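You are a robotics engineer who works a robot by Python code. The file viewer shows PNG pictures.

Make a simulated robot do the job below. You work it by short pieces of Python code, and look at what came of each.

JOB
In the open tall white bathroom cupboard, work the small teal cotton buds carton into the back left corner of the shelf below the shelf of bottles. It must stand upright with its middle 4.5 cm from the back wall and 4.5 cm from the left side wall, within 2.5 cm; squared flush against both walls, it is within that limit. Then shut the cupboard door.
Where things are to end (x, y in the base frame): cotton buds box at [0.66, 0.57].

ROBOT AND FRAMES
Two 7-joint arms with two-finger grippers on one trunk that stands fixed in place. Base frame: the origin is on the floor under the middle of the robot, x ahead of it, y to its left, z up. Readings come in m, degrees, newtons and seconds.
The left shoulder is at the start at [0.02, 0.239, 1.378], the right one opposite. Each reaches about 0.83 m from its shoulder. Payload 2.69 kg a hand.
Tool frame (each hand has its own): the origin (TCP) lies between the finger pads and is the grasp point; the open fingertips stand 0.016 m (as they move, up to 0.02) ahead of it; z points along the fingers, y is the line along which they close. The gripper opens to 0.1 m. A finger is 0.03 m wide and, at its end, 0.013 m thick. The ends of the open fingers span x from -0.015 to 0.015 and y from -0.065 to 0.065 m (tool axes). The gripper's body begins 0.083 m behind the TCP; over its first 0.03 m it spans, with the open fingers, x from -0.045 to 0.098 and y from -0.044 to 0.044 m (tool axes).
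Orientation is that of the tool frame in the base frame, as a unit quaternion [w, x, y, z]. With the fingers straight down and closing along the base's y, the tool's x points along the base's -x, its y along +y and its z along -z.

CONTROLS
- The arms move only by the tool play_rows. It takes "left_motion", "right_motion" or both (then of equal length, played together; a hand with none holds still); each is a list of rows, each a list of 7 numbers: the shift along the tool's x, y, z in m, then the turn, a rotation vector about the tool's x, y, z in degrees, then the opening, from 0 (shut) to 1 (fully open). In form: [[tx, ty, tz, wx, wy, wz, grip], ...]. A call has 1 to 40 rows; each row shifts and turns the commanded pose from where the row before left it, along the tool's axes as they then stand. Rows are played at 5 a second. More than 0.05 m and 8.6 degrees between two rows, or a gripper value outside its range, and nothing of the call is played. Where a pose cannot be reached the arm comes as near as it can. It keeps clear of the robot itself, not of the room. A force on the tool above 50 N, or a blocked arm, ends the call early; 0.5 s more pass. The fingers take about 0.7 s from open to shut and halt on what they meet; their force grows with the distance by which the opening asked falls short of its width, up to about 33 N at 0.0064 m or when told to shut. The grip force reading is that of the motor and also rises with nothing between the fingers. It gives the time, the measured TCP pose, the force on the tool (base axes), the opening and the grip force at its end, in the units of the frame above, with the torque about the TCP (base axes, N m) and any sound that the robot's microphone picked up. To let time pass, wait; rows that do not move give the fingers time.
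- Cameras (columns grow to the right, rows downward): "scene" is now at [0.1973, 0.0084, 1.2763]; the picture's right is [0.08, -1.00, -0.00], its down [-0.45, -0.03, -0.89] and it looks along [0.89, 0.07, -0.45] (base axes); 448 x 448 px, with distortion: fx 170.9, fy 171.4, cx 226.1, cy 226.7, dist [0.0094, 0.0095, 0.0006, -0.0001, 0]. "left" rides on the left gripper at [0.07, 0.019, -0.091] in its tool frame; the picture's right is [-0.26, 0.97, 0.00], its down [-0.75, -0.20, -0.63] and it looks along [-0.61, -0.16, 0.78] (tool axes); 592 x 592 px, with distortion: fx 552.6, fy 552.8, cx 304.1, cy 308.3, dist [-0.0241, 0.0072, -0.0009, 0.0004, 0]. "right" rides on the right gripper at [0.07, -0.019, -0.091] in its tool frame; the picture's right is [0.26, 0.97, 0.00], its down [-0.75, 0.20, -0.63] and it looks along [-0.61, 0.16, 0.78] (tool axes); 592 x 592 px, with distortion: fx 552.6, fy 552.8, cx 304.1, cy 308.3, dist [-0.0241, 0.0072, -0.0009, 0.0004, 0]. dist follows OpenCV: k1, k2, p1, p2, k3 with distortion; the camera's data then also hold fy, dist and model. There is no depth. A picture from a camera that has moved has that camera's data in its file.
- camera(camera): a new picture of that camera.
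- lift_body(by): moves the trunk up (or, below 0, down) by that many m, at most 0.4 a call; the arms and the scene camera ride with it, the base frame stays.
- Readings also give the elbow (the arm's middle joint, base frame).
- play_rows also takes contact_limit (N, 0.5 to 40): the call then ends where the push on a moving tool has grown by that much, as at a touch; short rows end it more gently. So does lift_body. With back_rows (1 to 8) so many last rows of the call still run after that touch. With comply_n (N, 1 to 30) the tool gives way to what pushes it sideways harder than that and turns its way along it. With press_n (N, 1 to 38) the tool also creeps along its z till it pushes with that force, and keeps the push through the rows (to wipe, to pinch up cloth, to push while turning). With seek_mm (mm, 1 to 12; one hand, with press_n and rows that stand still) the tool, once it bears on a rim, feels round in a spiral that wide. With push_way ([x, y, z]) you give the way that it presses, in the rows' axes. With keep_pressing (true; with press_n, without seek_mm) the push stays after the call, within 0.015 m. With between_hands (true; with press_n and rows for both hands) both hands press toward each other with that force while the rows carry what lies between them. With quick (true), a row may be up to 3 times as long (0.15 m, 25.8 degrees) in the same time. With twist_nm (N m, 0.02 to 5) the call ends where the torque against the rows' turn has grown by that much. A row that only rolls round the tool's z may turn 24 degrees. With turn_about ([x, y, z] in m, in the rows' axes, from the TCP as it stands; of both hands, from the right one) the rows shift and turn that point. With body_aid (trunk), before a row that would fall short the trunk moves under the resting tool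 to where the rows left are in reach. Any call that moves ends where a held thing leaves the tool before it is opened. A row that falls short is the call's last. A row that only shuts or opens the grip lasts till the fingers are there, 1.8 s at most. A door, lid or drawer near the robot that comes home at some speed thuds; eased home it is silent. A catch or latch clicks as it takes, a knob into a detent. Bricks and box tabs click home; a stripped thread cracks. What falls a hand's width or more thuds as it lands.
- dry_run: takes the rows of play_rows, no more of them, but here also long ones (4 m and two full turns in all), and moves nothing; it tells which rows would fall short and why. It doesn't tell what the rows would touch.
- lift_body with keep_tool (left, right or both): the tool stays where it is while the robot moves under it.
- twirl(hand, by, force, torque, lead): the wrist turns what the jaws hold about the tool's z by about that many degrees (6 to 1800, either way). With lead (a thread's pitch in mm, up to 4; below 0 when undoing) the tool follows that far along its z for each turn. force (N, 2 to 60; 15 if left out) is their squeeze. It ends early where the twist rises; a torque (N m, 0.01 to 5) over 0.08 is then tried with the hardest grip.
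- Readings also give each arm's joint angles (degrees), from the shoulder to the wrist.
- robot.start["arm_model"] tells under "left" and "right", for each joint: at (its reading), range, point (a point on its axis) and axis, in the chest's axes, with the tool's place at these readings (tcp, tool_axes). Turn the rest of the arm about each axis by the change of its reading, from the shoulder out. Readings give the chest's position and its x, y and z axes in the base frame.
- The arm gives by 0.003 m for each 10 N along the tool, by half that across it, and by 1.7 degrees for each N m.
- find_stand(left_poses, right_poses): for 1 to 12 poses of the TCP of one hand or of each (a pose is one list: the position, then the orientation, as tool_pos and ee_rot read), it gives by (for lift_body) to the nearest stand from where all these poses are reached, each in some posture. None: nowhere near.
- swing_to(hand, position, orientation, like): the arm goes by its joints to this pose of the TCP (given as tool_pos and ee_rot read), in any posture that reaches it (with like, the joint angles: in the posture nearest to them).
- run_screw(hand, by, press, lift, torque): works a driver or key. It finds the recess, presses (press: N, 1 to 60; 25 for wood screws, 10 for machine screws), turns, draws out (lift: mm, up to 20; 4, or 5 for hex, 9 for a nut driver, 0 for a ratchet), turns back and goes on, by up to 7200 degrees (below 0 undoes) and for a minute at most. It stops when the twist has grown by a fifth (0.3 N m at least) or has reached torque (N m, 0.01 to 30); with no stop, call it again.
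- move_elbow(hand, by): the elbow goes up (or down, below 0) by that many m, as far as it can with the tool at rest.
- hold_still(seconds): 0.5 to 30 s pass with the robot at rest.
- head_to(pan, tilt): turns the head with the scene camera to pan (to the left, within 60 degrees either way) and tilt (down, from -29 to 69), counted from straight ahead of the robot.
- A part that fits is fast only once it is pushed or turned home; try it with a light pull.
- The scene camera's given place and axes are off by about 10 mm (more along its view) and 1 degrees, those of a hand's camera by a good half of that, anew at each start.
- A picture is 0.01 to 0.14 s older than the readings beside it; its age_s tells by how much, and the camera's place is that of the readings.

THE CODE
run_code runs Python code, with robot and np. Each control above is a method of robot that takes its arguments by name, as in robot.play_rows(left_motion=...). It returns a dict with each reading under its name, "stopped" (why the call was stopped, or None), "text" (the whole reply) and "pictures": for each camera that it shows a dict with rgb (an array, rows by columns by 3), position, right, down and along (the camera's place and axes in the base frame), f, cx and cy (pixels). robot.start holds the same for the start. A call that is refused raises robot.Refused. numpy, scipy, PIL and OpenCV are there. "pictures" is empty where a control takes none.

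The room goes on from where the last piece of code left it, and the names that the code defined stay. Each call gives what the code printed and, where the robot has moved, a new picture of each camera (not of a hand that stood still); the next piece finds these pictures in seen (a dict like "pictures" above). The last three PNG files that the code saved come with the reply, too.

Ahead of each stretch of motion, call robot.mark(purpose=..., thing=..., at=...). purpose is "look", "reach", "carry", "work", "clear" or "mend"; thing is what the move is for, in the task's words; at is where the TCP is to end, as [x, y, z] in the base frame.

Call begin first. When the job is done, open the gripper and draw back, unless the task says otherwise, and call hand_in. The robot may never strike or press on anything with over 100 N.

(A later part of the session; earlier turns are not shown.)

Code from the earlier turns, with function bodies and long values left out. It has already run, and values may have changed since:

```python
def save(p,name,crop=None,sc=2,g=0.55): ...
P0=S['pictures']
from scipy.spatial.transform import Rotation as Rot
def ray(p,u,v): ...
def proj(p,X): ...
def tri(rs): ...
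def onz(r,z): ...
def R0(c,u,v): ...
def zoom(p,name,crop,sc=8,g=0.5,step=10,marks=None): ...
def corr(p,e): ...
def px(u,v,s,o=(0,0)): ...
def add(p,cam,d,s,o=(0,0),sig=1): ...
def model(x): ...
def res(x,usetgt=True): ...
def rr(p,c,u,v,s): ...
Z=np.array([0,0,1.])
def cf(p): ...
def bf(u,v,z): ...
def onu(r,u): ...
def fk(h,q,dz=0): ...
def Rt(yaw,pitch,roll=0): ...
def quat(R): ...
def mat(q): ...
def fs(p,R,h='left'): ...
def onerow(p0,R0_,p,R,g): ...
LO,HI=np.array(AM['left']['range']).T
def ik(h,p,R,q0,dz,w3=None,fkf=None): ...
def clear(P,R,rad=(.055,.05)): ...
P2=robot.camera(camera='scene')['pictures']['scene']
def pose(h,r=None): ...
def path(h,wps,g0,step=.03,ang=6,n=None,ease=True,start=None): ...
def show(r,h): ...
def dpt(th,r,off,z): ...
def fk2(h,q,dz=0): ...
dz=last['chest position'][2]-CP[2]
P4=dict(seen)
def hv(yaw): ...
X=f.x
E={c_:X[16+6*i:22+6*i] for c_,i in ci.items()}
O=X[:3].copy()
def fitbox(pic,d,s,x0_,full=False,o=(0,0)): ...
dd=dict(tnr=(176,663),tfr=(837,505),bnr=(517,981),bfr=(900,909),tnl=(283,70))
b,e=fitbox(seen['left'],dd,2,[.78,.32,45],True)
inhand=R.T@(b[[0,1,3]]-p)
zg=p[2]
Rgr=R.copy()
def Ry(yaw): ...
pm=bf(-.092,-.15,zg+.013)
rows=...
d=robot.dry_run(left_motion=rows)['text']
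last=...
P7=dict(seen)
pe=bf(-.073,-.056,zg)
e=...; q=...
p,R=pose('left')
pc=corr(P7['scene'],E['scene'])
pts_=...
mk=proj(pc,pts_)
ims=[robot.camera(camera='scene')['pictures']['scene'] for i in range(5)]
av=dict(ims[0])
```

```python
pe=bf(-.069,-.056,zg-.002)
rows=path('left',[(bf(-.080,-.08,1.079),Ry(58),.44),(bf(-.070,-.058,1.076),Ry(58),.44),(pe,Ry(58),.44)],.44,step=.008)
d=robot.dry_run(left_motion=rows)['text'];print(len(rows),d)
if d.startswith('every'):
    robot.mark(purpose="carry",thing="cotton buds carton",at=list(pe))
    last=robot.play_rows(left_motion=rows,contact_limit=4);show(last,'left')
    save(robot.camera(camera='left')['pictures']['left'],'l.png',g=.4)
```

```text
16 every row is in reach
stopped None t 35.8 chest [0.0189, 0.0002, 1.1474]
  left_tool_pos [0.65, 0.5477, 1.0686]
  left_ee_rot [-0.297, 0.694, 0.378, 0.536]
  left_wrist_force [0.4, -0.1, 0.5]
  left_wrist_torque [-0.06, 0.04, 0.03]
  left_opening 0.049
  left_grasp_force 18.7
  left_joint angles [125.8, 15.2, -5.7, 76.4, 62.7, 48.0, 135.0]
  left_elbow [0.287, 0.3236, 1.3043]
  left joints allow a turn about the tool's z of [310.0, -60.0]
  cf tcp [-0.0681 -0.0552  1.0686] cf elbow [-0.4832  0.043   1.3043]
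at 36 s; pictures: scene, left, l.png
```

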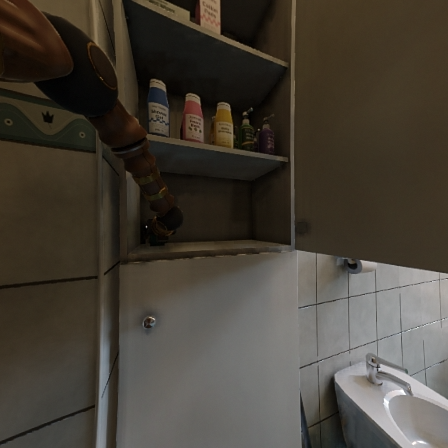

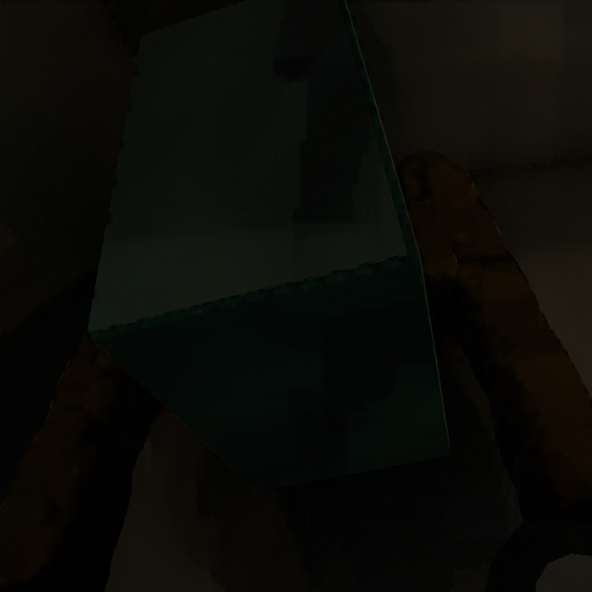

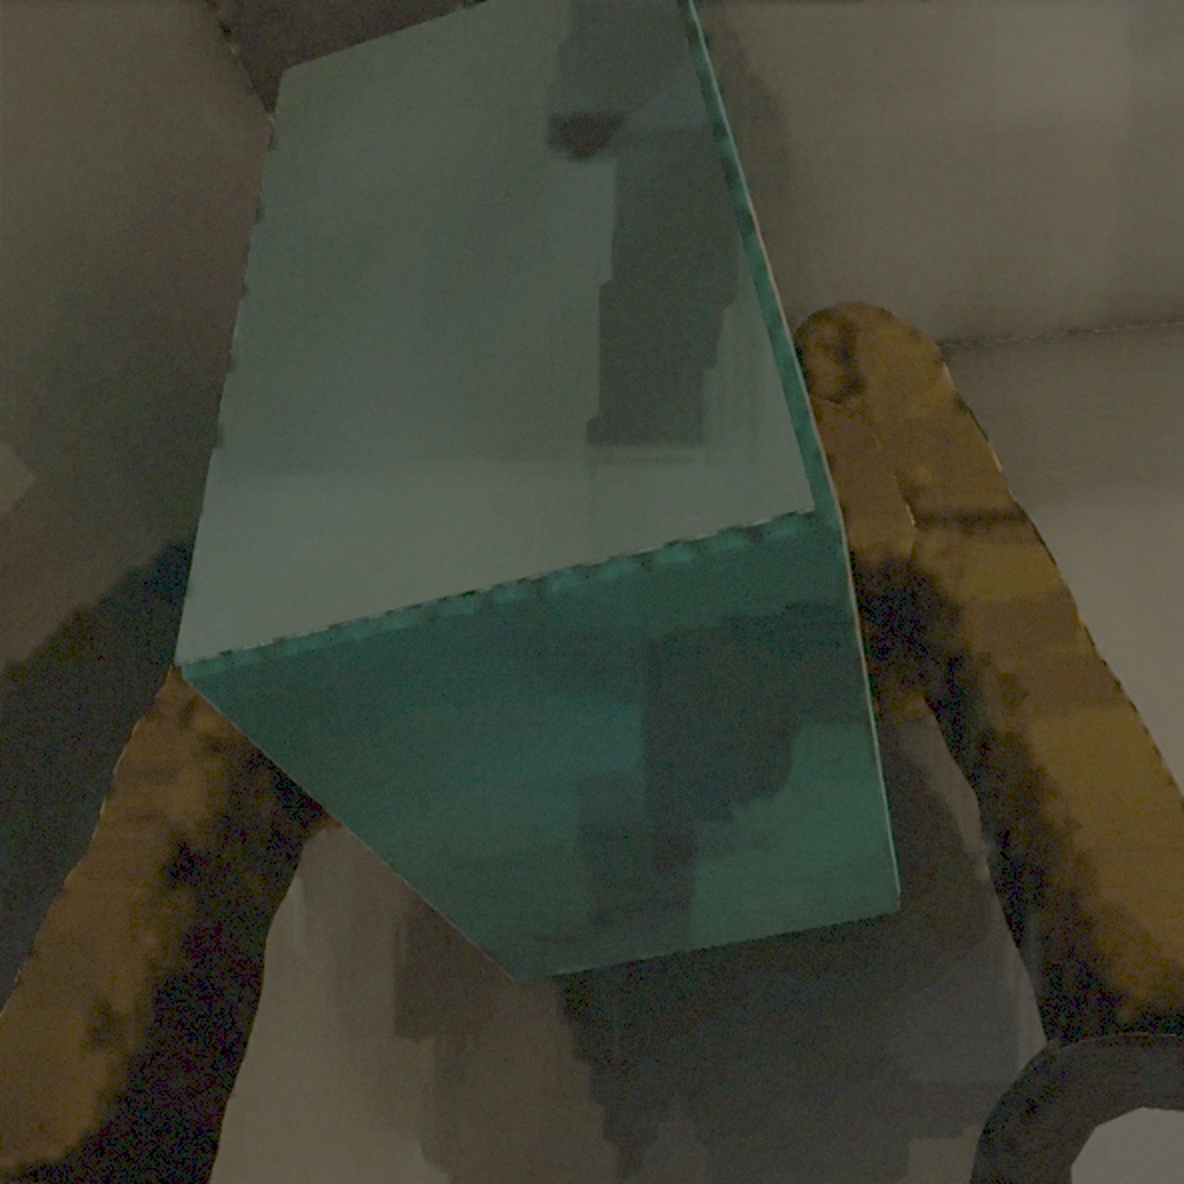

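```python
p,R=pose('left');pb=p-.10*hv(58)+.012*Z-.003*hv(148)
rows=[[0,.001,0,0,0,0,.61],[0,0,0,0,0,0,.61]]+path('left',[(p-.05*hv(58)+.003*Z-.001*hv(148),R,.61),(pb,R,.61)],.61,step=.018,start=(p+R@[0,.001,0],R))
d=robot.dry_run(left_motion=rows)['text'];print(len(rows),d)
if d.startswith('every'):
    robot.mark(purpose="clear",thing="cotton buds carton",at=list(pb))
    last=robot.play_rows(left_motion=rows);show(last,'left')
    ims=[robot.camera(camera='left')['pictures']['left'] for i in range(3)]
    av=dict(ims[0]);av['rgb']=np.mean([i['rgb'] for i in ims],0);P8=av
    zoom(av,'l.png',(0,0,592,592),sc=2,step=40,g=.55)
```

```text
10 every row is in reach
stopped None t 38.4 chest [0.0187, 0.0001, 1.1473]
  left_tool_pos [0.5992, 0.4593, 1.0791]
  left_ee_rot [-0.297, 0.694, 0.379, 0.535]
  left_wrist_force [0.0, -0.8, -0.4]
  left_wrist_torque [0.02, 0.01, 0.0]
  left_opening 0.0608
  left_grasp_force 0.0
  left_joint angles [135.5, 7.1, -2.5, 96.8, 64.7, 57.4, 143.4]
  left_elbow [0.2643, 0.2811, 1.3558]
  left joints allow a turn about the tool's z of [230.0, -110.0]
  cf tcp [-0.1665 -0.0818  1.0791] cf elbow [-0.5293  0.029   1.3558]
at 38 s; pictures: scene, left, l.png
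```

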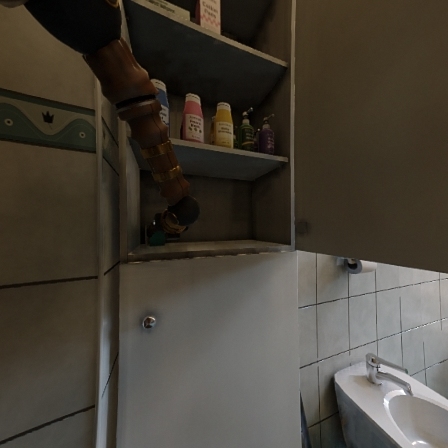

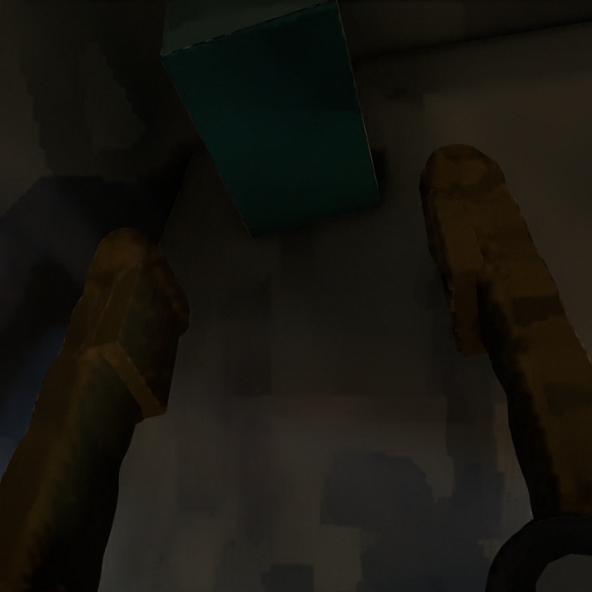

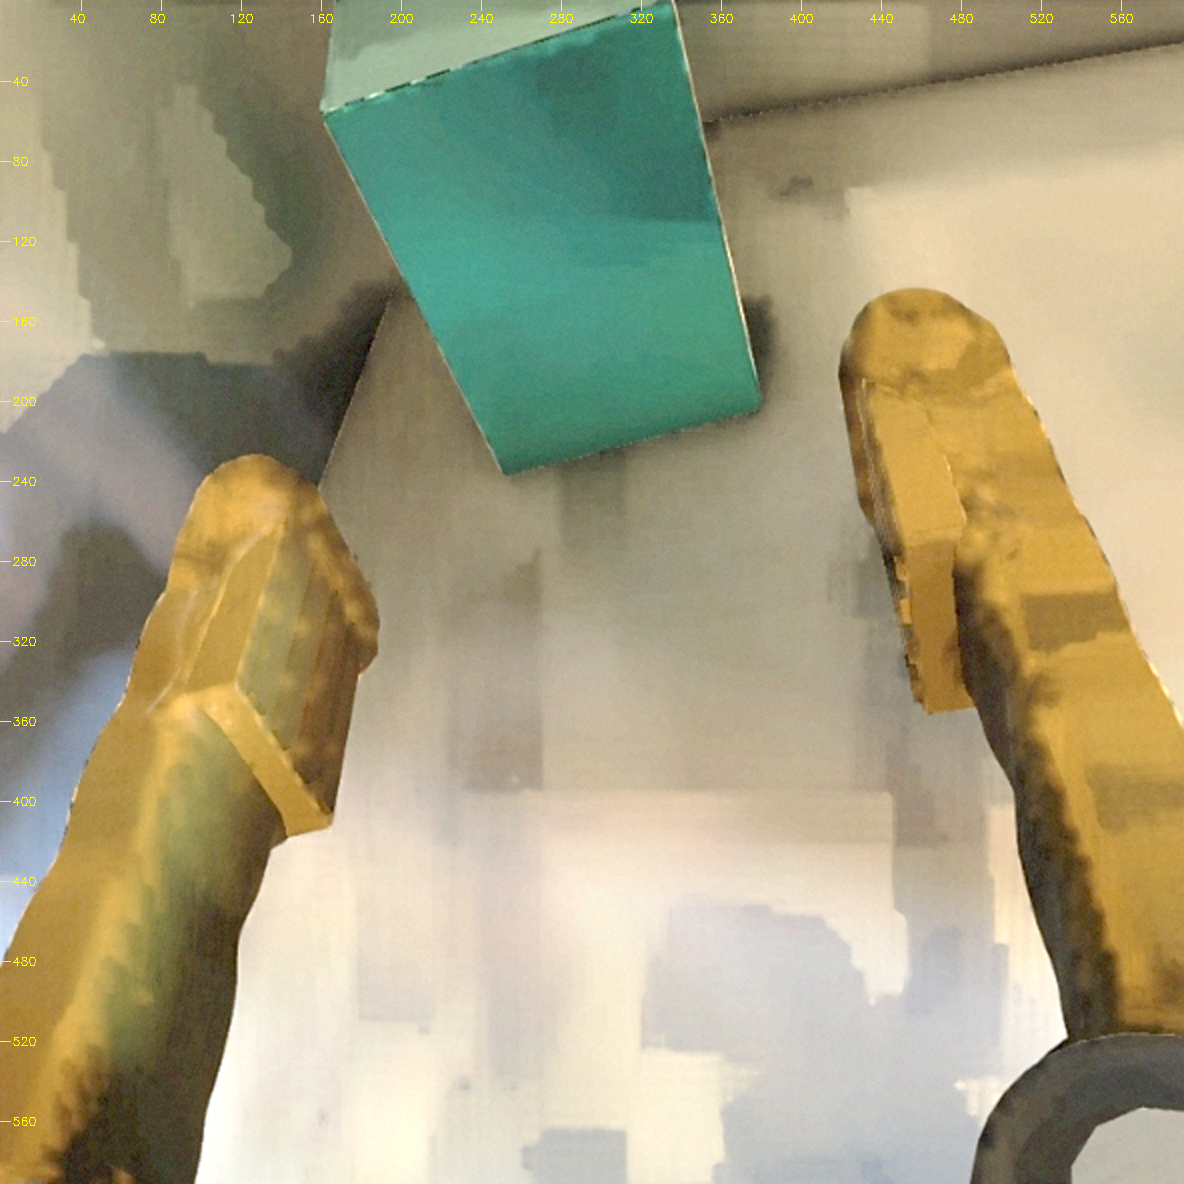

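```python
b,e=fitbox(P8,dict(tnr=(321,114),bnr=(505,476),bfr=(762,409),tfr=(673,-2)),2,[.66,.56,58]);print(b,e)
pc=corr(P8,E['left'])
wl=[cf(onz(ray(pc,*px(*uv,2)),O[2])) for uv in((390,297),(322,480))];wb=[cf(onz(ray(pc,*px(*uv,2)),O[2])) for uv in((710,121),(1170,46))]
cb=cf([b[0],b[1],0]);print(wl,wb,cb,'to back',wb[0][0]-cb[0],'to left',wl[0][1]-cb[1])
Hp=bf(-.294,-.519,0)
def doorclear(P,R):
    out=[]
    for a,b_,r_ in[(P[1],P[3],.055),(P[3],P[4],.05),(P[4],P[5],.045),(P[5],P[7],.047),(P[7]+R@[.07,.019,-.1],P[7]+R@[.07,.019,-.12],.03)]:
        pts=a+np.linspace(0,1,10)[:,None]*(b_-a);out.append(np.linalg.norm((pts-Hp)[:,:2],axis=1).min()-r_-.537)
    return round(min(out),3)
wpsL=[(bf(-.27,-.108,1.105),Rt(58,33),.61),(bf(-.40,-.09,1.10),Rt(62,62),.61),(bf(-.50,-.01,1.09),Rt(75,83),.61),(bf(-.53,.075,1.09),Rt(90,90),.61)]
rowsL=path('left',wpsL,.61,step=.03,ang=5)
q=np.array(last['left_joint angles'])
for p,R in path.tr:
    q,e=ik('left',p,R,q,dz,fkf=fk2);P,Rq=fk2('left',q,dz);print(p,np.round(q),round(e,1),cf(P[3]),clear(P,Rq,(.055,.045))[:2],doorclear(P,Rq))
print(robot.dry_run(left_motion=rowsL)['text'])
```

```text
[ 0.6608  0.5618 58.1635] [ 2.4  1.7  1.  -1.4 -0.6 -1.8 -1.7  2.6]
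[array([-0.0409,  0.0015,  1.0269]), array([-0.0966,  0.0019,  1.0269])] [array([ 0.0077, -0.0696,  1.0269]), array([ 0.0054, -0.168 ,  1.0269])] [-0.0505 -0.0529  0.    ] to back 0.058216169131571856 to left 0.05441440569259773
[0.5945 0.4493 1.0826] [137.   7.  -1.  98.  67.  57. 142.] 0.0 [-0.5186  0.0125  1.3571] [('fing-lwall', 0.018), ('hand-low', 0.035)] -0.186
[0.5848 0.4299 1.0894] [140.   7.   1. 100.  71.  57. 138.] 0.0 [-0.5293  0.0194  1.3712] [('fing-lwall', 0.025), ('hand-low', 0.047)] -0.189
[0.5705 0.404  1.098 ] [145.   7.   4. 103.  78.  56. 133.] 0.0 [-0.5419  0.0311  1.3878] [('fing-lwall', 0.033), ('fing-low', 0.057)] -0.191
[0.5556 0.3813 1.1037] [148.   8.   8. 105.  84.  57. 128.] 0.0 [-0.5507  0.0438  1.4001] [('fing-lwall', 0.039), ('fing-low', 0.062)] -0.191
[0.54   0.3625 1.105 ] [151.   9.  11. 107.  90.  58. 125.] 0.0 [-0.5556  0.0564  1.4085] [('fing-lwall', 0.042), ('fing-low', 0.063)] -0.188
[0.524  0.3451 1.1047] [153.  10.  14. 108.  96.  59. 121.] 0.0 [-0.5578  0.0693  1.4145] [('fing-lwall', 0.051), ('fing-low', 0.062)] -0.184
[0.5076 0.3287 1.104 ] [155.  12.  16. 110. 101.  60. 118.] 0.0 [-0.5583  0.0825  1.4187] [('fing-low', 0.062), ('fing-lwall', 0.067)] -0.18
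[0.4906 0.3139 1.1031] [156.  14.  19. 111. 106.  61. 116.] 0.0 [-0.5574  0.096   1.4215] [('fing-low', 0.068), ('fing-lwall', 0.084)] -0.174
[0.4726 0.3016 1.102 ] [158.  17.  21. 112. 110.  62. 114.] 0.0 [-0.5556  0.1102  1.4233] [('fing-low', 0.078), ('fing-pillar', 0.091)] -0.166
[0.4534 0.2924 1.1008] [159.  19.  22. 114. 114.  63. 113.] 0.0 [-0.5534  0.1258  1.4242] [('el-holder', 0.085), ('up-holder', 0.089)] -0.154
[0.4327 0.2869 1.0995] [161.  22.  23. 117. 118.  64. 113.] 0.0 [-0.5513  0.1437  1.4243] [('el-holder', 0.078), ('up-holder', 0.086)] -0.138
[0.4091 0.2827 1.0974] [164.  25.  23. 119. 121.  65. 114.] 0.0 [-0.5495  0.164   1.4234] [('el-holder', 0.072), ('up-holder', 0.084)] -0.119
[0.3833 0.279  1.0947] [166.  28.  23. 123. 125.  65. 115.] 0.0 [-0.5485  0.1862  1.4213] [('el-holder', 0.067), ('fore-holder', 0.078)] -0.098
[0.3565 0.2763 1.0922] [170.  31.  22. 126. 128.  66. 116.] 0.0 [-0.5488  0.2098  1.418 ] [('el-holder', 0.064), ('fore-holder', 0.074)] -0.076
[0.33   0.2746 1.0904] [170.  40.  26. 130. 126.  71. 123.] 0.0 [-0.5252  0.245   1.3917] [('el-holder', 0.054), ('fore-holder', 0.064)] -0.053
[0.3048 0.2748 1.09  ] [170.  49.  31. 134. 125.  78. 130.] 0.0 [-0.5049  0.2757  1.3598] [('el-holder', 0.055), ('fore-holder', 0.065)] -0.03
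[0.2804 0.282  1.09  ] [170.  59.  36. 137. 124.  85. 138.] 0.0 [-0.4877  0.3061  1.3186] [('el-holder', 0.068), ('fore-holder', 0.078)] -0.005
[0.2563 0.2956 1.09  ] [170.  70.  41. 140. 123.  93. 145.] 0.0 [-0.4758  0.3341  1.268 ] [('up-farwall', 0.078), ('el-farwall', 0.078)] 0.023
[0.2396 0.3071 1.09  ] [170.  78.  44. 142. 124. 100. 149.] 0.0 [-0.4722  0.35    1.2305] [('up-farwall', 0.062), ('el-farwall', 0.062)] 0.044
[0.2313 0.3132 1.09  ] [170.  81.  46. 143. 124. 103. 152.] 0.0 [-0.4718  0.3564  1.2122] [('up-farwall', 0.056), ('el-farwall', 0.056)] 0.055
every row is in reach
at 38 s; pictures: scene
```

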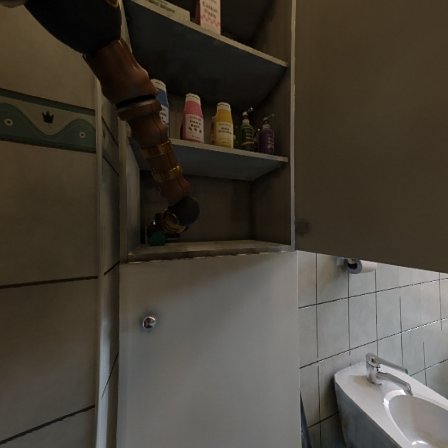

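```python
HI0=HI.copy()
for zz,(ue,ve) in[(1.09,(-.52,.09)),(1.03,(-.51,.10)),(.97,(-.50,.11)),(1.15,(-.53,.08))]:
  wpsL=[(bf(-.27,-.108,1.10),Rt(58,33),.61),(bf(-.40,-.09,(1.10+zz)/2+.01),Rt(62,62),.61),(bf(-.485,0,zz),Rt(78,83),.61),(bf(ue,ve,zz),Rt(100,90),.61)]
  rowsL=path('left',wpsL,.61,step=.03,ang=5)
  for lim in(170,160):
    HI[0]=lim;q=np.array(last['left_joint angles']);cl=[]
    for p,R in path.tr:
        q,e=ik('left',p,R,q,dz,fkf=fk2);P,Rq=fk2('left',q,dz);cl.append(clear(P,Rq,(.055,.045))[0])
    print(zz,lim,np.round(q),round(e,1),cf(P[3]),sorted(cl[4:],key=lambda t:t[1])[:3],doorclear(P,Rq))
  print(robot.dry_run(left_motion=rowsL)['text'])
HI[:]=HI0
```

```text
1.09 170 [170.  86.  48. 143. 123. 109. 160.] 0.0 [-0.4725  0.3641  1.1852] [('fing-lwall', 0.041), ('up-farwall', 0.048), ('el-holder', 0.049)] 0.066
1.09 160 [160.  87.  59. 143. 123. 109. 160.] 0.0 [-0.4707  0.3625  1.182 ] [('el-holder', 0.039), ('el-holder', 0.039), ('fing-lwall', 0.041)] 0.066
every row is in reach
1.03 170 [162.  96.  45. 144. 110. 110. 155.] 13.0 [-0.4788  0.374   1.13  ] [('up-farwall', 0.038), ('fing-lwall', 0.041), ('up-farwall', 0.042)] 0.063
1.03 160 [160.  96.  48. 144. 110. 109. 155.] 13.0 [-0.4793  0.3746  1.1315] [('up-farwall', 0.037), ('fing-lwall', 0.041), ('up-farwall', 0.042)] 0.063
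every row is in reach
0.97 170 [170.  14. -30. 144. 163.  23.  84.] 19.4 [-0.5935  0.1629  1.446 ] [('fing-lwall', 0.041), ('up-holder', 0.046), ('fing-low', 0.047)] 0.066
0.97 160 [150. 104.  45. 144.  96. 107. 147.] 19.3 [-0.5013  0.3899  1.0889] [('up-farwall', 0.022), ('up-farwall', 0.027), ('fing-lwall', 0.041)] 0.066
left hand would fall short: row 21 (row 21: joint 1, 4 at its end (1 is at the shoulder); short by 0.019 m and 4.0 degrees; the last pose is in reach with the trunk moved by -0.05 m; with body_aid the robot looks for a place from which the rows are in reach)
1.15 170 [170.  77.  56. 135. 133. 109. 161.] 0.0 [-0.4758  0.3505  1.2395] [('el-holder', 0.04), ('el-holder', 0.04), ('fing-lwall', 0.041)] 0.06
1.15 160 [160.  78.  67. 135. 133. 111. 163.] 0.0 [-0.4682  0.3448  1.2304] [('el-holder', 0.029), ('el-holder', 0.031), ('el-holder', 0.033)] 0.06
every row is in reach
at 38 s; pictures: scene
```

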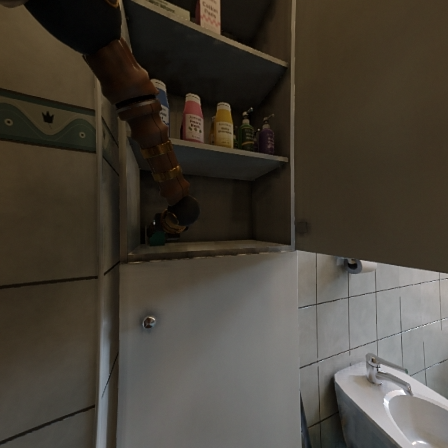

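```python
pk=bf(-.512,.064,1.10)
wpsL=[(bf(-.27,-.108,1.103),Rt(58,33),.61),(bf(-.40,-.09,1.105),Rt(62,62),.61),(bf(-.485,-.01,1.10),Rt(74,83),.61),(pk,Rt(85,90),.61)]
rowsL=path('left',wpsL,.61,step=.028,ang=5)
d=robot.dry_run(left_motion=rowsL)['text'];print(len(rowsL),d)
if d.startswith('every'):
    robot.mark(purpose="clear",thing="cotton buds carton",at=list(pk))
    last=robot.play_rows(left_motion=rowsL);show(last,'left');show(last,'right')
    P,Rq=fk2('left',last['left_joint angles'],dz);print(clear(P,Rq),doorclear(P,Rq))
    P9=robot.camera(camera='scene')['pictures']['scene']
    zoom(P9,'s.png',(100,60,310,275),sc=5,step=20,g=.55)
```

```text
20 every row is in reach
stopped None t 43.1 chest [0.02, -0.0, 1.1459]
  left_tool_pos [0.2539, 0.3202, 1.0984]
  left_ee_rot [-0.002, 0.738, 0.675, -0.002]
  left_wrist_force [-0.8, 0.1, -0.8]
  left_wrist_torque [-0.01, 0.0, 0.0]
  left_opening 0.0608
  left_grasp_force 0.0
  left_joint angles [171.9, 77.0, 41.3, 138.0, 123.1, 100.5, 141.8]
  left_elbow [0.0553, 0.5501, 1.2336]
  left joints allow a turn about the tool's z of [310.0, -30.0]
  cf tcp [-0.509   0.064   1.0984] cf elbow [-0.4869  0.367   1.2336]
stopped None t 43.1 chest [0.02, -0.0, 1.1459]
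  right_tool_pos [0.4476, -0.4705, 1.1619]
  right_ee_rot [0.299, -0.385, 0.863, 0.132]
  right_wrist_force [0.3, 0.3, -0.2]
  right_wrist_torque [-0.01, -0.04, -0.01]
  right_opening 0.004
  right_grasp_force 0.0
  right_joint angles [143.7, 82.2, 62.7, 86.8, -59.4, -86.1, -38.9]
  right_elbow [0.0728, -0.5536, 1.1919]
  cf tcp [-0.9312 -0.6321  1.1619] cf elbow [-1.255  -0.4258  1.1919]
[('up-farwall', 0.062), ('el-farwall', 0.062), ('el-pillar', 0.074)] 0.035
at 43 s; pictures: scene, left, s.png
```

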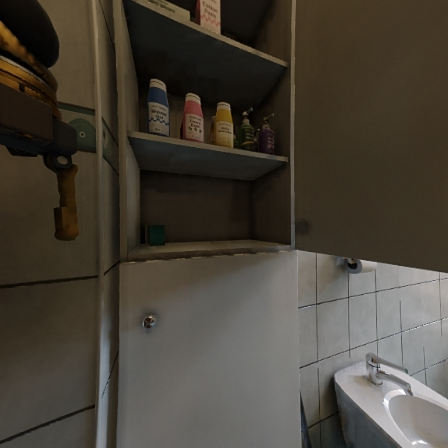

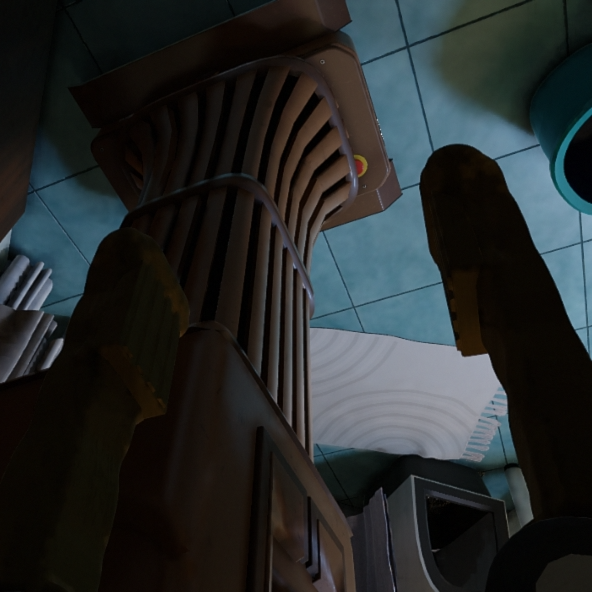

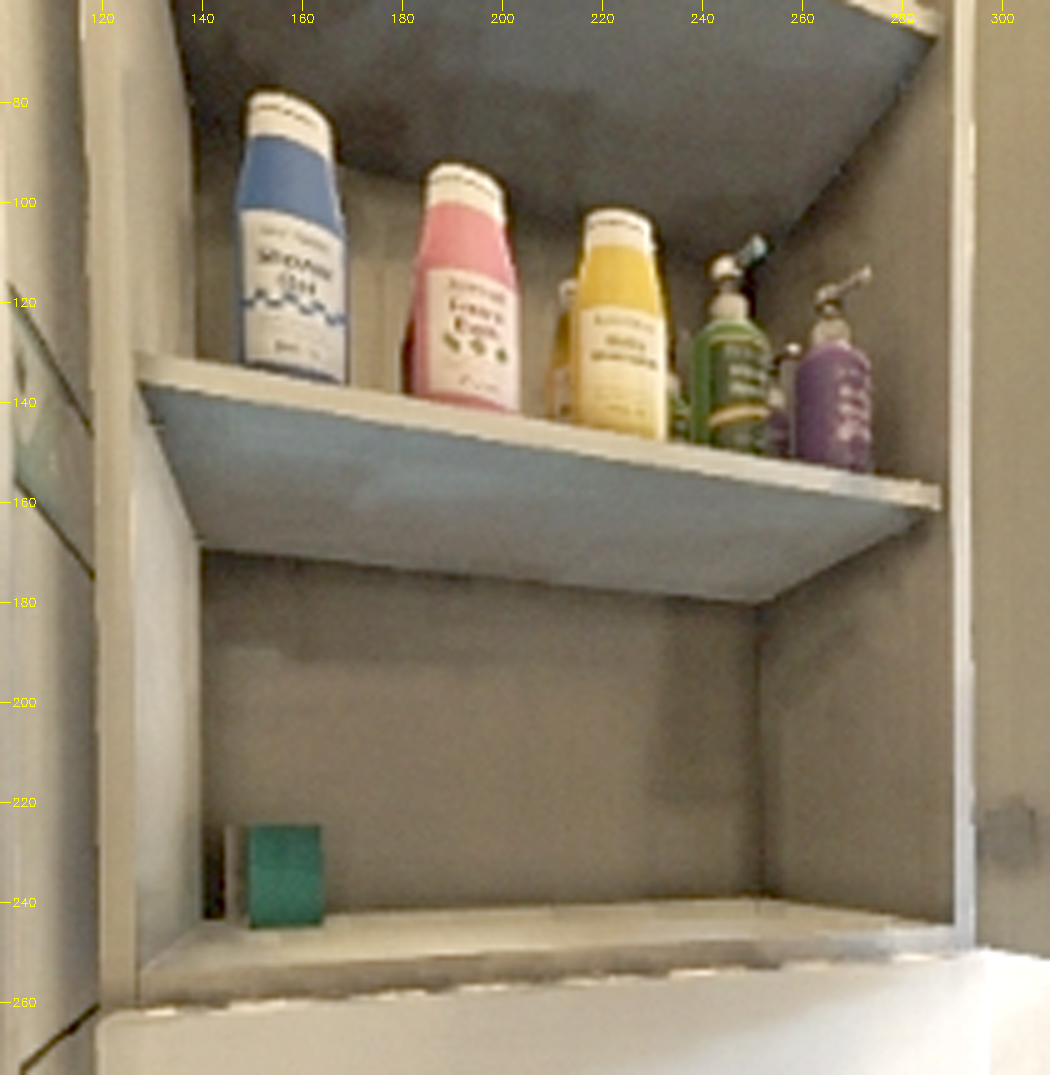

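```python
for uv in((428,65),(452,72)):
    k=onz(rr(P4['right'],'right',*uv,1),1.016);print(k,np.linalg.norm((k-Hp)[:2]),np.degrees(np.arctan2(*(k-Hp)[1::-1]))%360)
k,e=tri([rr(P4['right'],'right',452,72,1),rr(P2,'scene',642,935,3),rr(P0['scene'],'scene',1265,883,3)]);print(k,e,np.linalg.norm((k-Hp)[:2]),np.degrees(np.arctan2(*(k-Hp)[1::-1]))%360)
print(Hp,cf(X[34:37]),cf(X[37:40]),cf(X[40:43]))
zd=1.15
def dw(th):
    r_=np.interp(th,[135,180,232],[.38,.41,.465]);y=np.interp(th,[135,160,180,200,215,236],[48,60,72,82,83,80])
    return dpt(th,r_,.02,zd),Rt(y,15,180),.05
wA=[([.515,-.43,1.155],Rt(66,32,180),.05),dw(235)]
rowsA=path('right',wA,.05,step=.025,ang=6,ease=False);trA=list(path.tr)
ths=[233.2,231.8,230.6,229.4,228,226,223.3,220]+list(np.arange(216.2,160,-3.8))+[159.5,156.3,153.4,150.8,148.5,146.5,144.8,143.4,142.2,141.2,140.5]
p,R=trA[-1];rowsB=[];trB=[]
for th in ths:
    p2,R2,g=dw(th);rowsB.append(onerow(p,R,p2,R2,g));p,R=p2,R2;trB.append((p,R))
print(len(rowsA),len(rowsB),np.abs(rowsA+rowsB).max(0))
q=np.array(last['right_joint angles'])
for p,R in (trA+trB)[::3]+[dw(134)[:2]]:
    q,e=ik('right',p,R,q,dz,fkf=fk2);P,_=fk2('right',q,dz);print(p,np.round(q),round(e,1),P[3],P[5])
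p,R=pose('right');rt=[]
for p2,R2 in (trA+trB)[::2]+[dw(137)[:2],dw(133.5)[:2]]:
    rt.append(onerow(p,R,p2,R2,.05));p,R=p2,R2
print(robot.dry_run(right_motion=rt)['text'])
```

```text
[ 0.4746 -0.3464  1.016 ] 0.5321384398345254 229.7877215848056
[ 0.4654 -0.3381  1.016 ] 0.5319914654562733 228.45398360980153
[ 0.4671 -0.3353  1.0145] [0.0011, 0.0008, 0.0004] 0.5286606449752235 228.39257810425033
[0.8182 0.06   0.    ] [-0.2912 -0.5032  1.0127] [-0.3129 -0.0485  0.8713] [-0.268   0.0176  0.996 ]
9 34 [0.0103 0.0195 0.0276 3.0082 4.723  3.2383 0.05  ]
[ 0.4638 -0.466   1.1602] [140.  80.  62.  83. -53. -83. -47.] 0.0 [ 0.1025 -0.5532  1.1987] [ 0.379  -0.5766  1.3104]
[ 0.5083 -0.4363  1.1557] [126.  73.  66.  70. -32. -79. -68.] 0.0 [ 0.1465 -0.5397  1.2066] [ 0.4345 -0.5893  1.2704]
[ 0.546  -0.3842  1.152 ] [112.  63.  71.  60. -15. -81. -81.] 0.0 [ 0.2009 -0.5156  1.2003] [ 0.4942 -0.5664  1.23  ]
[ 0.5557 -0.3243  1.15  ] [107.  59.  74.  63.  -8. -79. -85.] 0.0 [ 0.2243 -0.5023  1.1907] [ 0.5227 -0.5195  1.2031]
[ 0.5326 -0.304   1.15  ] [108.  64.  74.  73.  -9. -73. -83.] 0.0 [ 0.2031 -0.5161  1.19  ] [ 0.5014 -0.4994  1.2031]
[ 0.5002 -0.2671  1.15  ] [110.  68.  74.  87. -11. -65. -80.] 0.0 [ 0.1805 -0.5285  1.1883] [ 0.472  -0.463   1.2031]
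[ 0.4538 -0.1949  1.15  ] [113.  71.  73. 106. -13. -51. -75.] 0.0 [ 0.1669 -0.5346  1.1893] [ 0.4291 -0.3913  1.2031]
[ 0.4219 -0.1136  1.15  ] [115.  66.  72. 119. -16. -33. -68.] 0.0 [ 0.1854 -0.5235  1.2035] [ 0.3946 -0.3096  1.2031]
[ 0.4073 -0.0298  1.15  ] [123.  54.  64. 128. -15. -10. -62.] 0.0 [ 0.2258 -0.4849  1.2484] [ 0.3621 -0.2225  1.2031]
[0.409  0.0529 1.15  ] [127.  36.  62. 128.  -8.  11. -59.] 0.0 [ 0.2718 -0.4086  1.2974] [ 0.3443 -0.1342  1.2031]
[0.423  0.1322 1.15  ] [129.  18.  63. 121.   1.  25. -56.] 0.0 [ 0.2971 -0.3141  1.3294] [ 0.3365 -0.0459  1.2031]
[0.4492 0.2001 1.15  ] [130.   3.  63. 108.  10.  29. -54.] 0.0 [ 0.301  -0.2312  1.3385] [0.345  0.0319 1.2031]
[0.4761 0.2462 1.15  ] [130.  -7.  62.  96.  16.  28. -54.] 0.0 [ 0.2966 -0.176   1.334 ] [0.3611 0.0851 1.2031]
[0.4967 0.2739 1.15  ] [129. -13.  60.  86.  20.  26. -55.] 0.0 [ 0.2907 -0.1412  1.3268] [0.3749 0.1178 1.2031]
[0.5094 0.2886 1.15  ] [129. -17.  58.  80.  23.  24. -55.] 0.0 [ 0.2861 -0.1214  1.321 ] [0.3839 0.1356 1.2031]
[0.5398 0.3195 1.15  ] [123. -23.  59.  65.  38.  22. -72.] 0.0 [ 0.2914 -0.0906  1.2862] [0.4074 0.1724 1.2031]
every row is in reach
at 43 s; pictures: scene
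```

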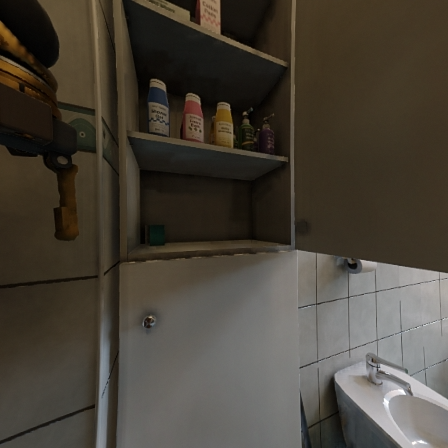

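```python
robot.mark(purpose="reach",thing="cupboard door",at=list(trB[1][0]))
last=robot.play_rows(right_motion=rowsA+rowsB[:2]);show(last,'right')
if last['stopped'] is None:
    robot.mark(purpose="work",thing="cupboard door",at=list(dw(135)[0]))
    last=robot.play_rows(right_motion=rowsB[2:6],contact_limit=15);show(last,'right')
```

```text
stopped None t 46.6 chest [0.0201, -0.0001, 1.1459]
  right_tool_pos [0.5473, -0.3184, 1.1499]
  right_ee_rot [0.464, -0.512, 0.606, 0.394]
  right_wrist_force [-0.2, -1.3, 0.7]
  right_wrist_torque [0.01, -0.01, 0.0]
  right_opening 0.004
  right_grasp_force 0.1
  right_joint angles [109.6, 60.6, 70.4, 66.3, -6.0, -77.0, -85.6]
  right_elbow [0.1979, -0.5056, 1.1977]
  right joints allow a turn about the tool's z of [280.0, -90.0]
  cf tcp [-0.7531 -0.595   1.1499] cf elbow [-1.1326 -0.4803  1.1977]
stopped None t 49.0 chest [0.0201, -0.0001, 1.1459]
  right_tool_pos [0.5144, -0.2841, 1.1507]
  right_ee_rot [0.461, -0.517, 0.601, 0.398]
  right_wrist_force [0.7, 0.6, 0.1]
  right_wrist_torque [0.02, -0.01, -0.01]
  right_opening 0.004
  right_grasp_force 0.0
  right_joint angles [112.7, 66.0, 69.6, 81.1, -7.8, -68.9, -83.0]
  right_elbow [0.1704, -0.5214, 1.1989]
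  right joints allow a turn about the tool's z of [300.0, -100.0]
  cf tcp [-0.7521 -0.5475  1.1507] cf elbow [-1.1632 -0.4721  1.1989]
at 49 s; pictures: scene, right
```

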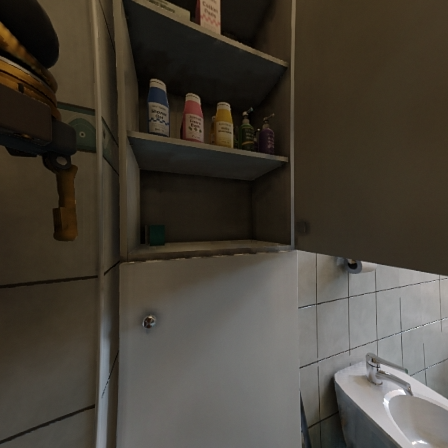

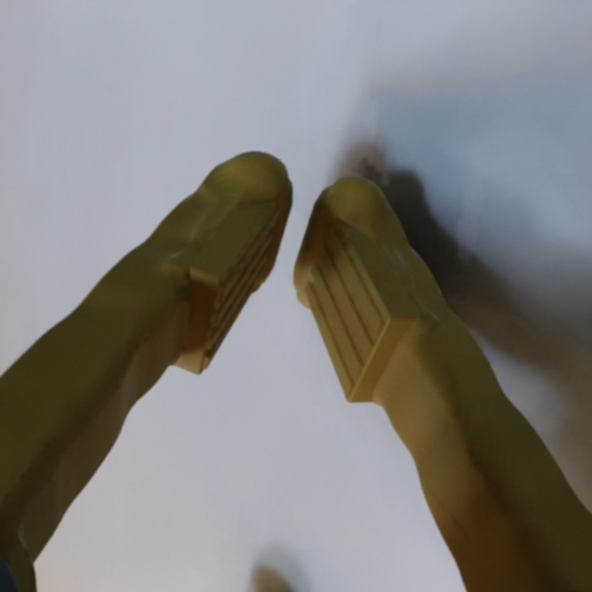

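```python
w=np.r_[.3,.6,.85,np.ones(22),np.linspace(.95,.2,11)];ths=226-np.cumsum(w)/w.sum()*(226-140)
p,R=trB[5];rowsC=[]
for th in ths:
    p2,R2,g=dw(th);rowsC.append(onerow(p,R,p2,R2,g));p,R=p2,R2
d=robot.dry_run(right_motion=rowsC)['text'];print(len(rowsC),d)
if d.startswith('every'):
    robot.mark(purpose="work",thing="cupboard door",at=list(dw(135)[0]))
    last=robot.play_rows(right_motion=rowsC);print(last['text']);print(cf(last['right_tool_pos']))
```

```text
36 every row is in reach
time_s: 58.1
left_tool_pos: [0.2539, 0.3195, 1.0969]
left_ee_rot: [-0.003, 0.739, 0.674, -0.003]
left_wrist_force: [-0.1, 0.5, 0.1]
left_wrist_torque: [0.01, 0.0, 0.04]
left_opening: 0.0608
left_grasp_force: 0.1
left_joint angles: [172.0, 77.2, 41.2, 138.2, 122.9, 100.7, 141.9]
left_elbow: [0.0567, 0.5489, 1.2366]
right_tool_pos: [0.5153, 0.2903, 1.1508]
right_ee_rot: [0.551, -0.338, 0.718, 0.259]
right_wrist_force: [-0.4, 0.1, -0.1]
right_wrist_torque: [0.04, 0.01, 0.02]
right_opening: 0.004
right_grasp_force: 0.1
right_joint angles: [118.3, -12.4, 69.6, 78.9, 31.8, 29.5, -80.0]
right_elbow: [0.2974, -0.1427, 1.2829]
right joints allow a turn about the tool's z of: [160.0, -20.0]
trunk travel left (down, up): [-0.375, 0.315]
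chest position: [0.0197, 0.0001, 1.1471]
chest axes: [[0.9999, 0.0, -0.0172], [0.0, 1.0, -0.0001], [0.0172, 0.0001, 0.9999]]
head pan, tilt: [24.0, 0.1]
heard: click
[-0.3453 -0.142   1.1508]
at 58 s; pictures: scene, right
```

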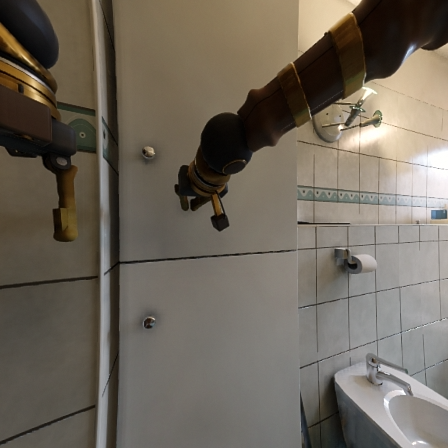

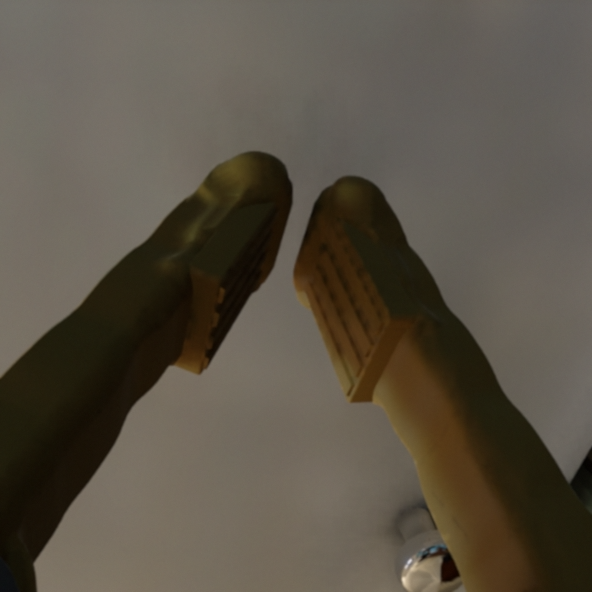

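```python
Pz=seen['scene'];pc=corr(Pz,E['scene'])
kn=X[37:40].copy();mk=proj(pc,[kn,[kn[0],kn[1],1.267]]+[dpt(th,.533,0,1.016) for th in(135,137,140)]);print(mk)
zoom(Pz,'s.png',(95,135,315,340),sc=5,step=20,g=.7,marks=mk)
zoom(Pz,'s2.png',(100,240,160,285),sc=16,step=10,g=.8)
k,e=tri([rr(Pz,'scene',148.5,153,1),rr(seen['right'],'right',436,577,1)]);print(cf(k),e,cf(kn))
```

```text
[[148.9653 321.8115]
 [147.5865 152.8279]
 [119.6045 260.6458]
 [117.8755 262.2043]
 [115.6626 264.7678]]
[-0.3196 -0.0515  1.265 ] [0.001, 0.001] [-0.3129 -0.0485  0.8713]
at 58 s; pictures: s.png, s2.png
```

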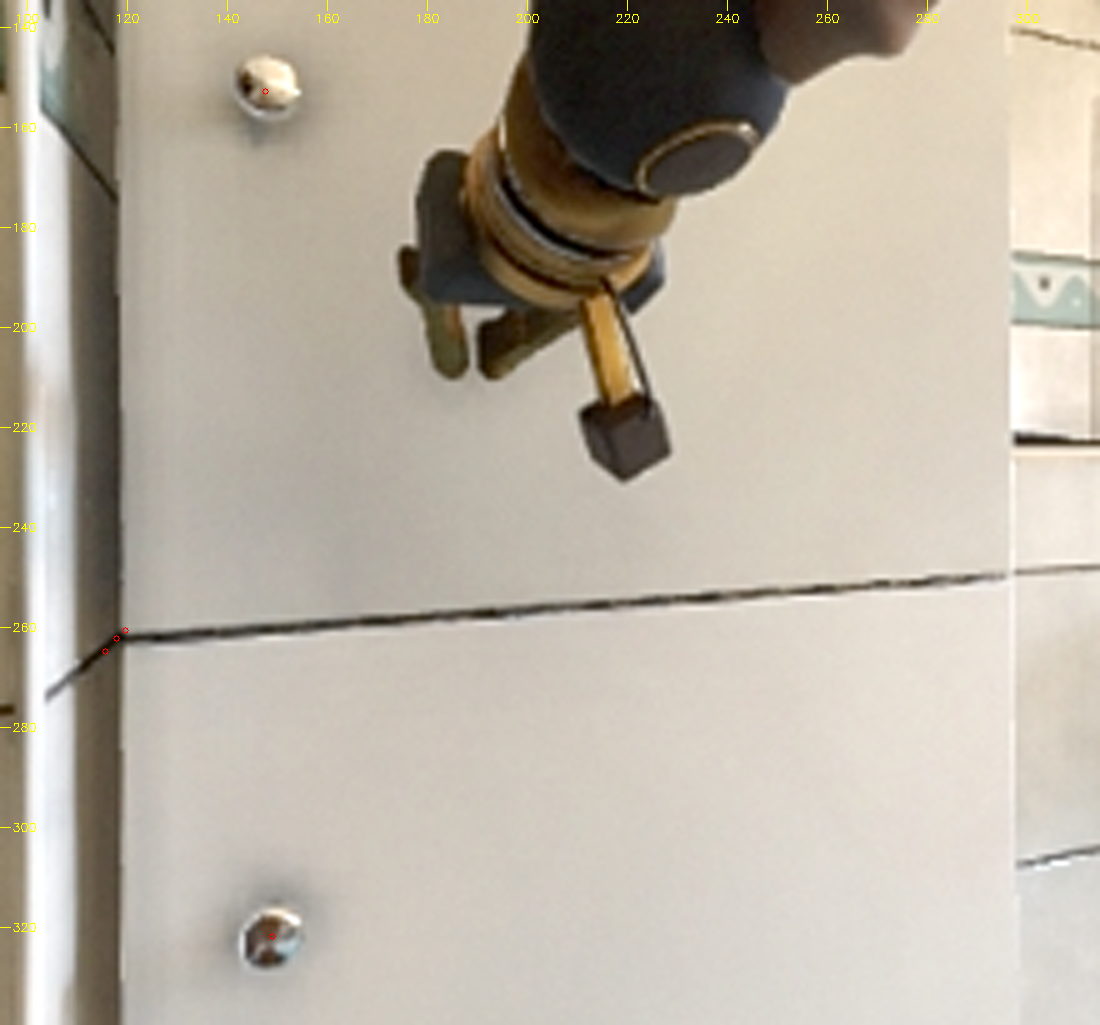

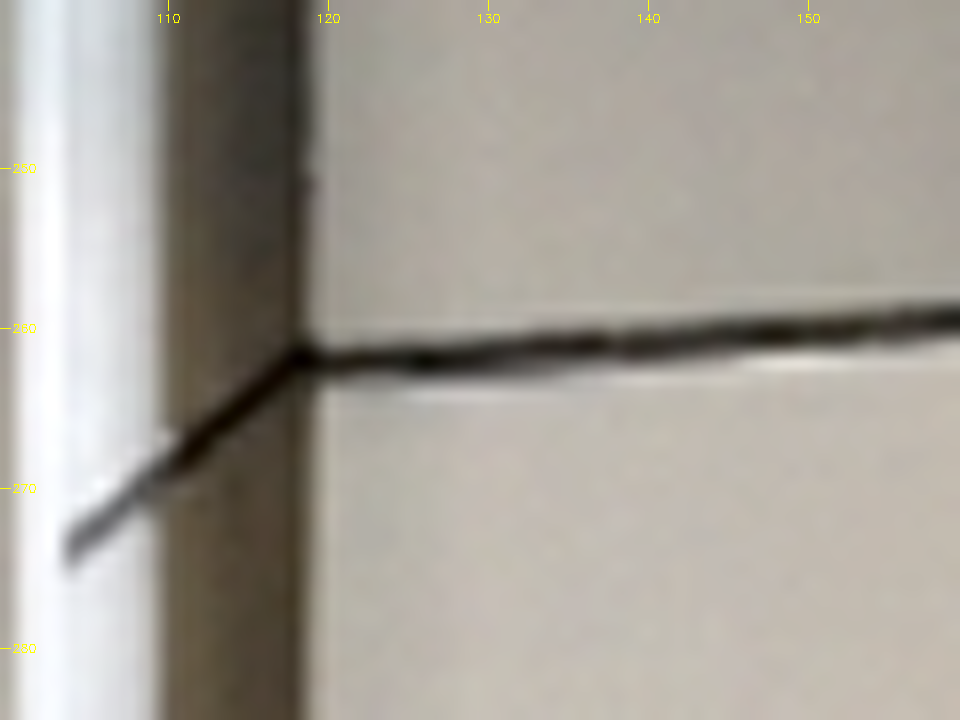

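```python
p,R=pose('right');pe=np.array([.44,.14,1.15])
rows=path('right',[(pe,Rt(52,17,180),1)],.05,step=.028)
d=robot.dry_run(right_motion=rows)['text'];print(len(rows),d)
if d.startswith('every'):
    robot.mark(purpose="clear",thing="cupboard door",at=list(pe))
    last=robot.play_rows(right_motion=rows);show(last,'right')
```

```text
9 every row is in reach
stopped None t 60.8 chest [0.0197, 0.0001, 1.1475]
  right_tool_pos [0.4398, 0.1396, 1.1495]
  right_ee_rot [0.536, -0.351, 0.724, 0.258]
  right_wrist_force [0.9, 0.2, -0.1]
  right_wrist_torque [-0.03, -0.01, 0.03]
  right_opening 0.0999
  right_grasp_force 0.1
  right_joint angles [124.1, 14.9, 70.6, 119.9, 24.5, 40.5, -74.6]
  right_elbow [0.2881, -0.2964, 1.3203]
  right joints allow a turn about the tool's z of [260.0, -180.0]
  cf tcp [-0.5053 -0.1952  1.1495] cf elbow [-0.9209 -0.3962  1.3203]
at 61 s; pictures: scene, right
```

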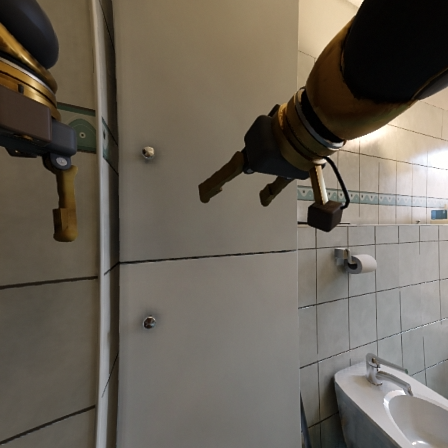

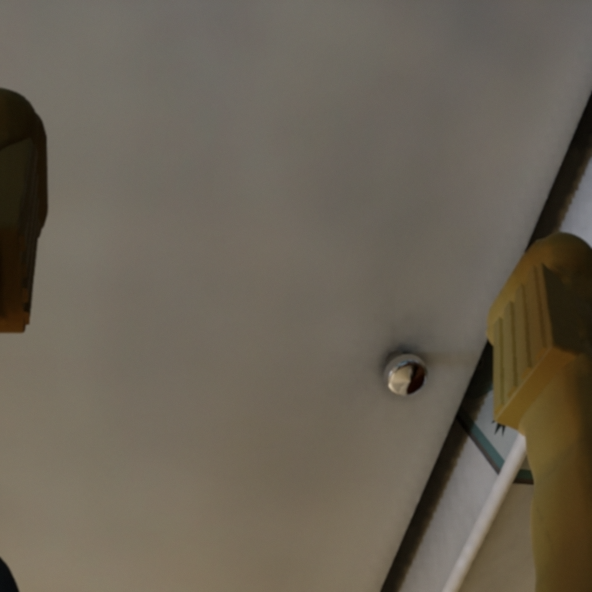

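Request:
hand_in()

```text
Handed in.
```

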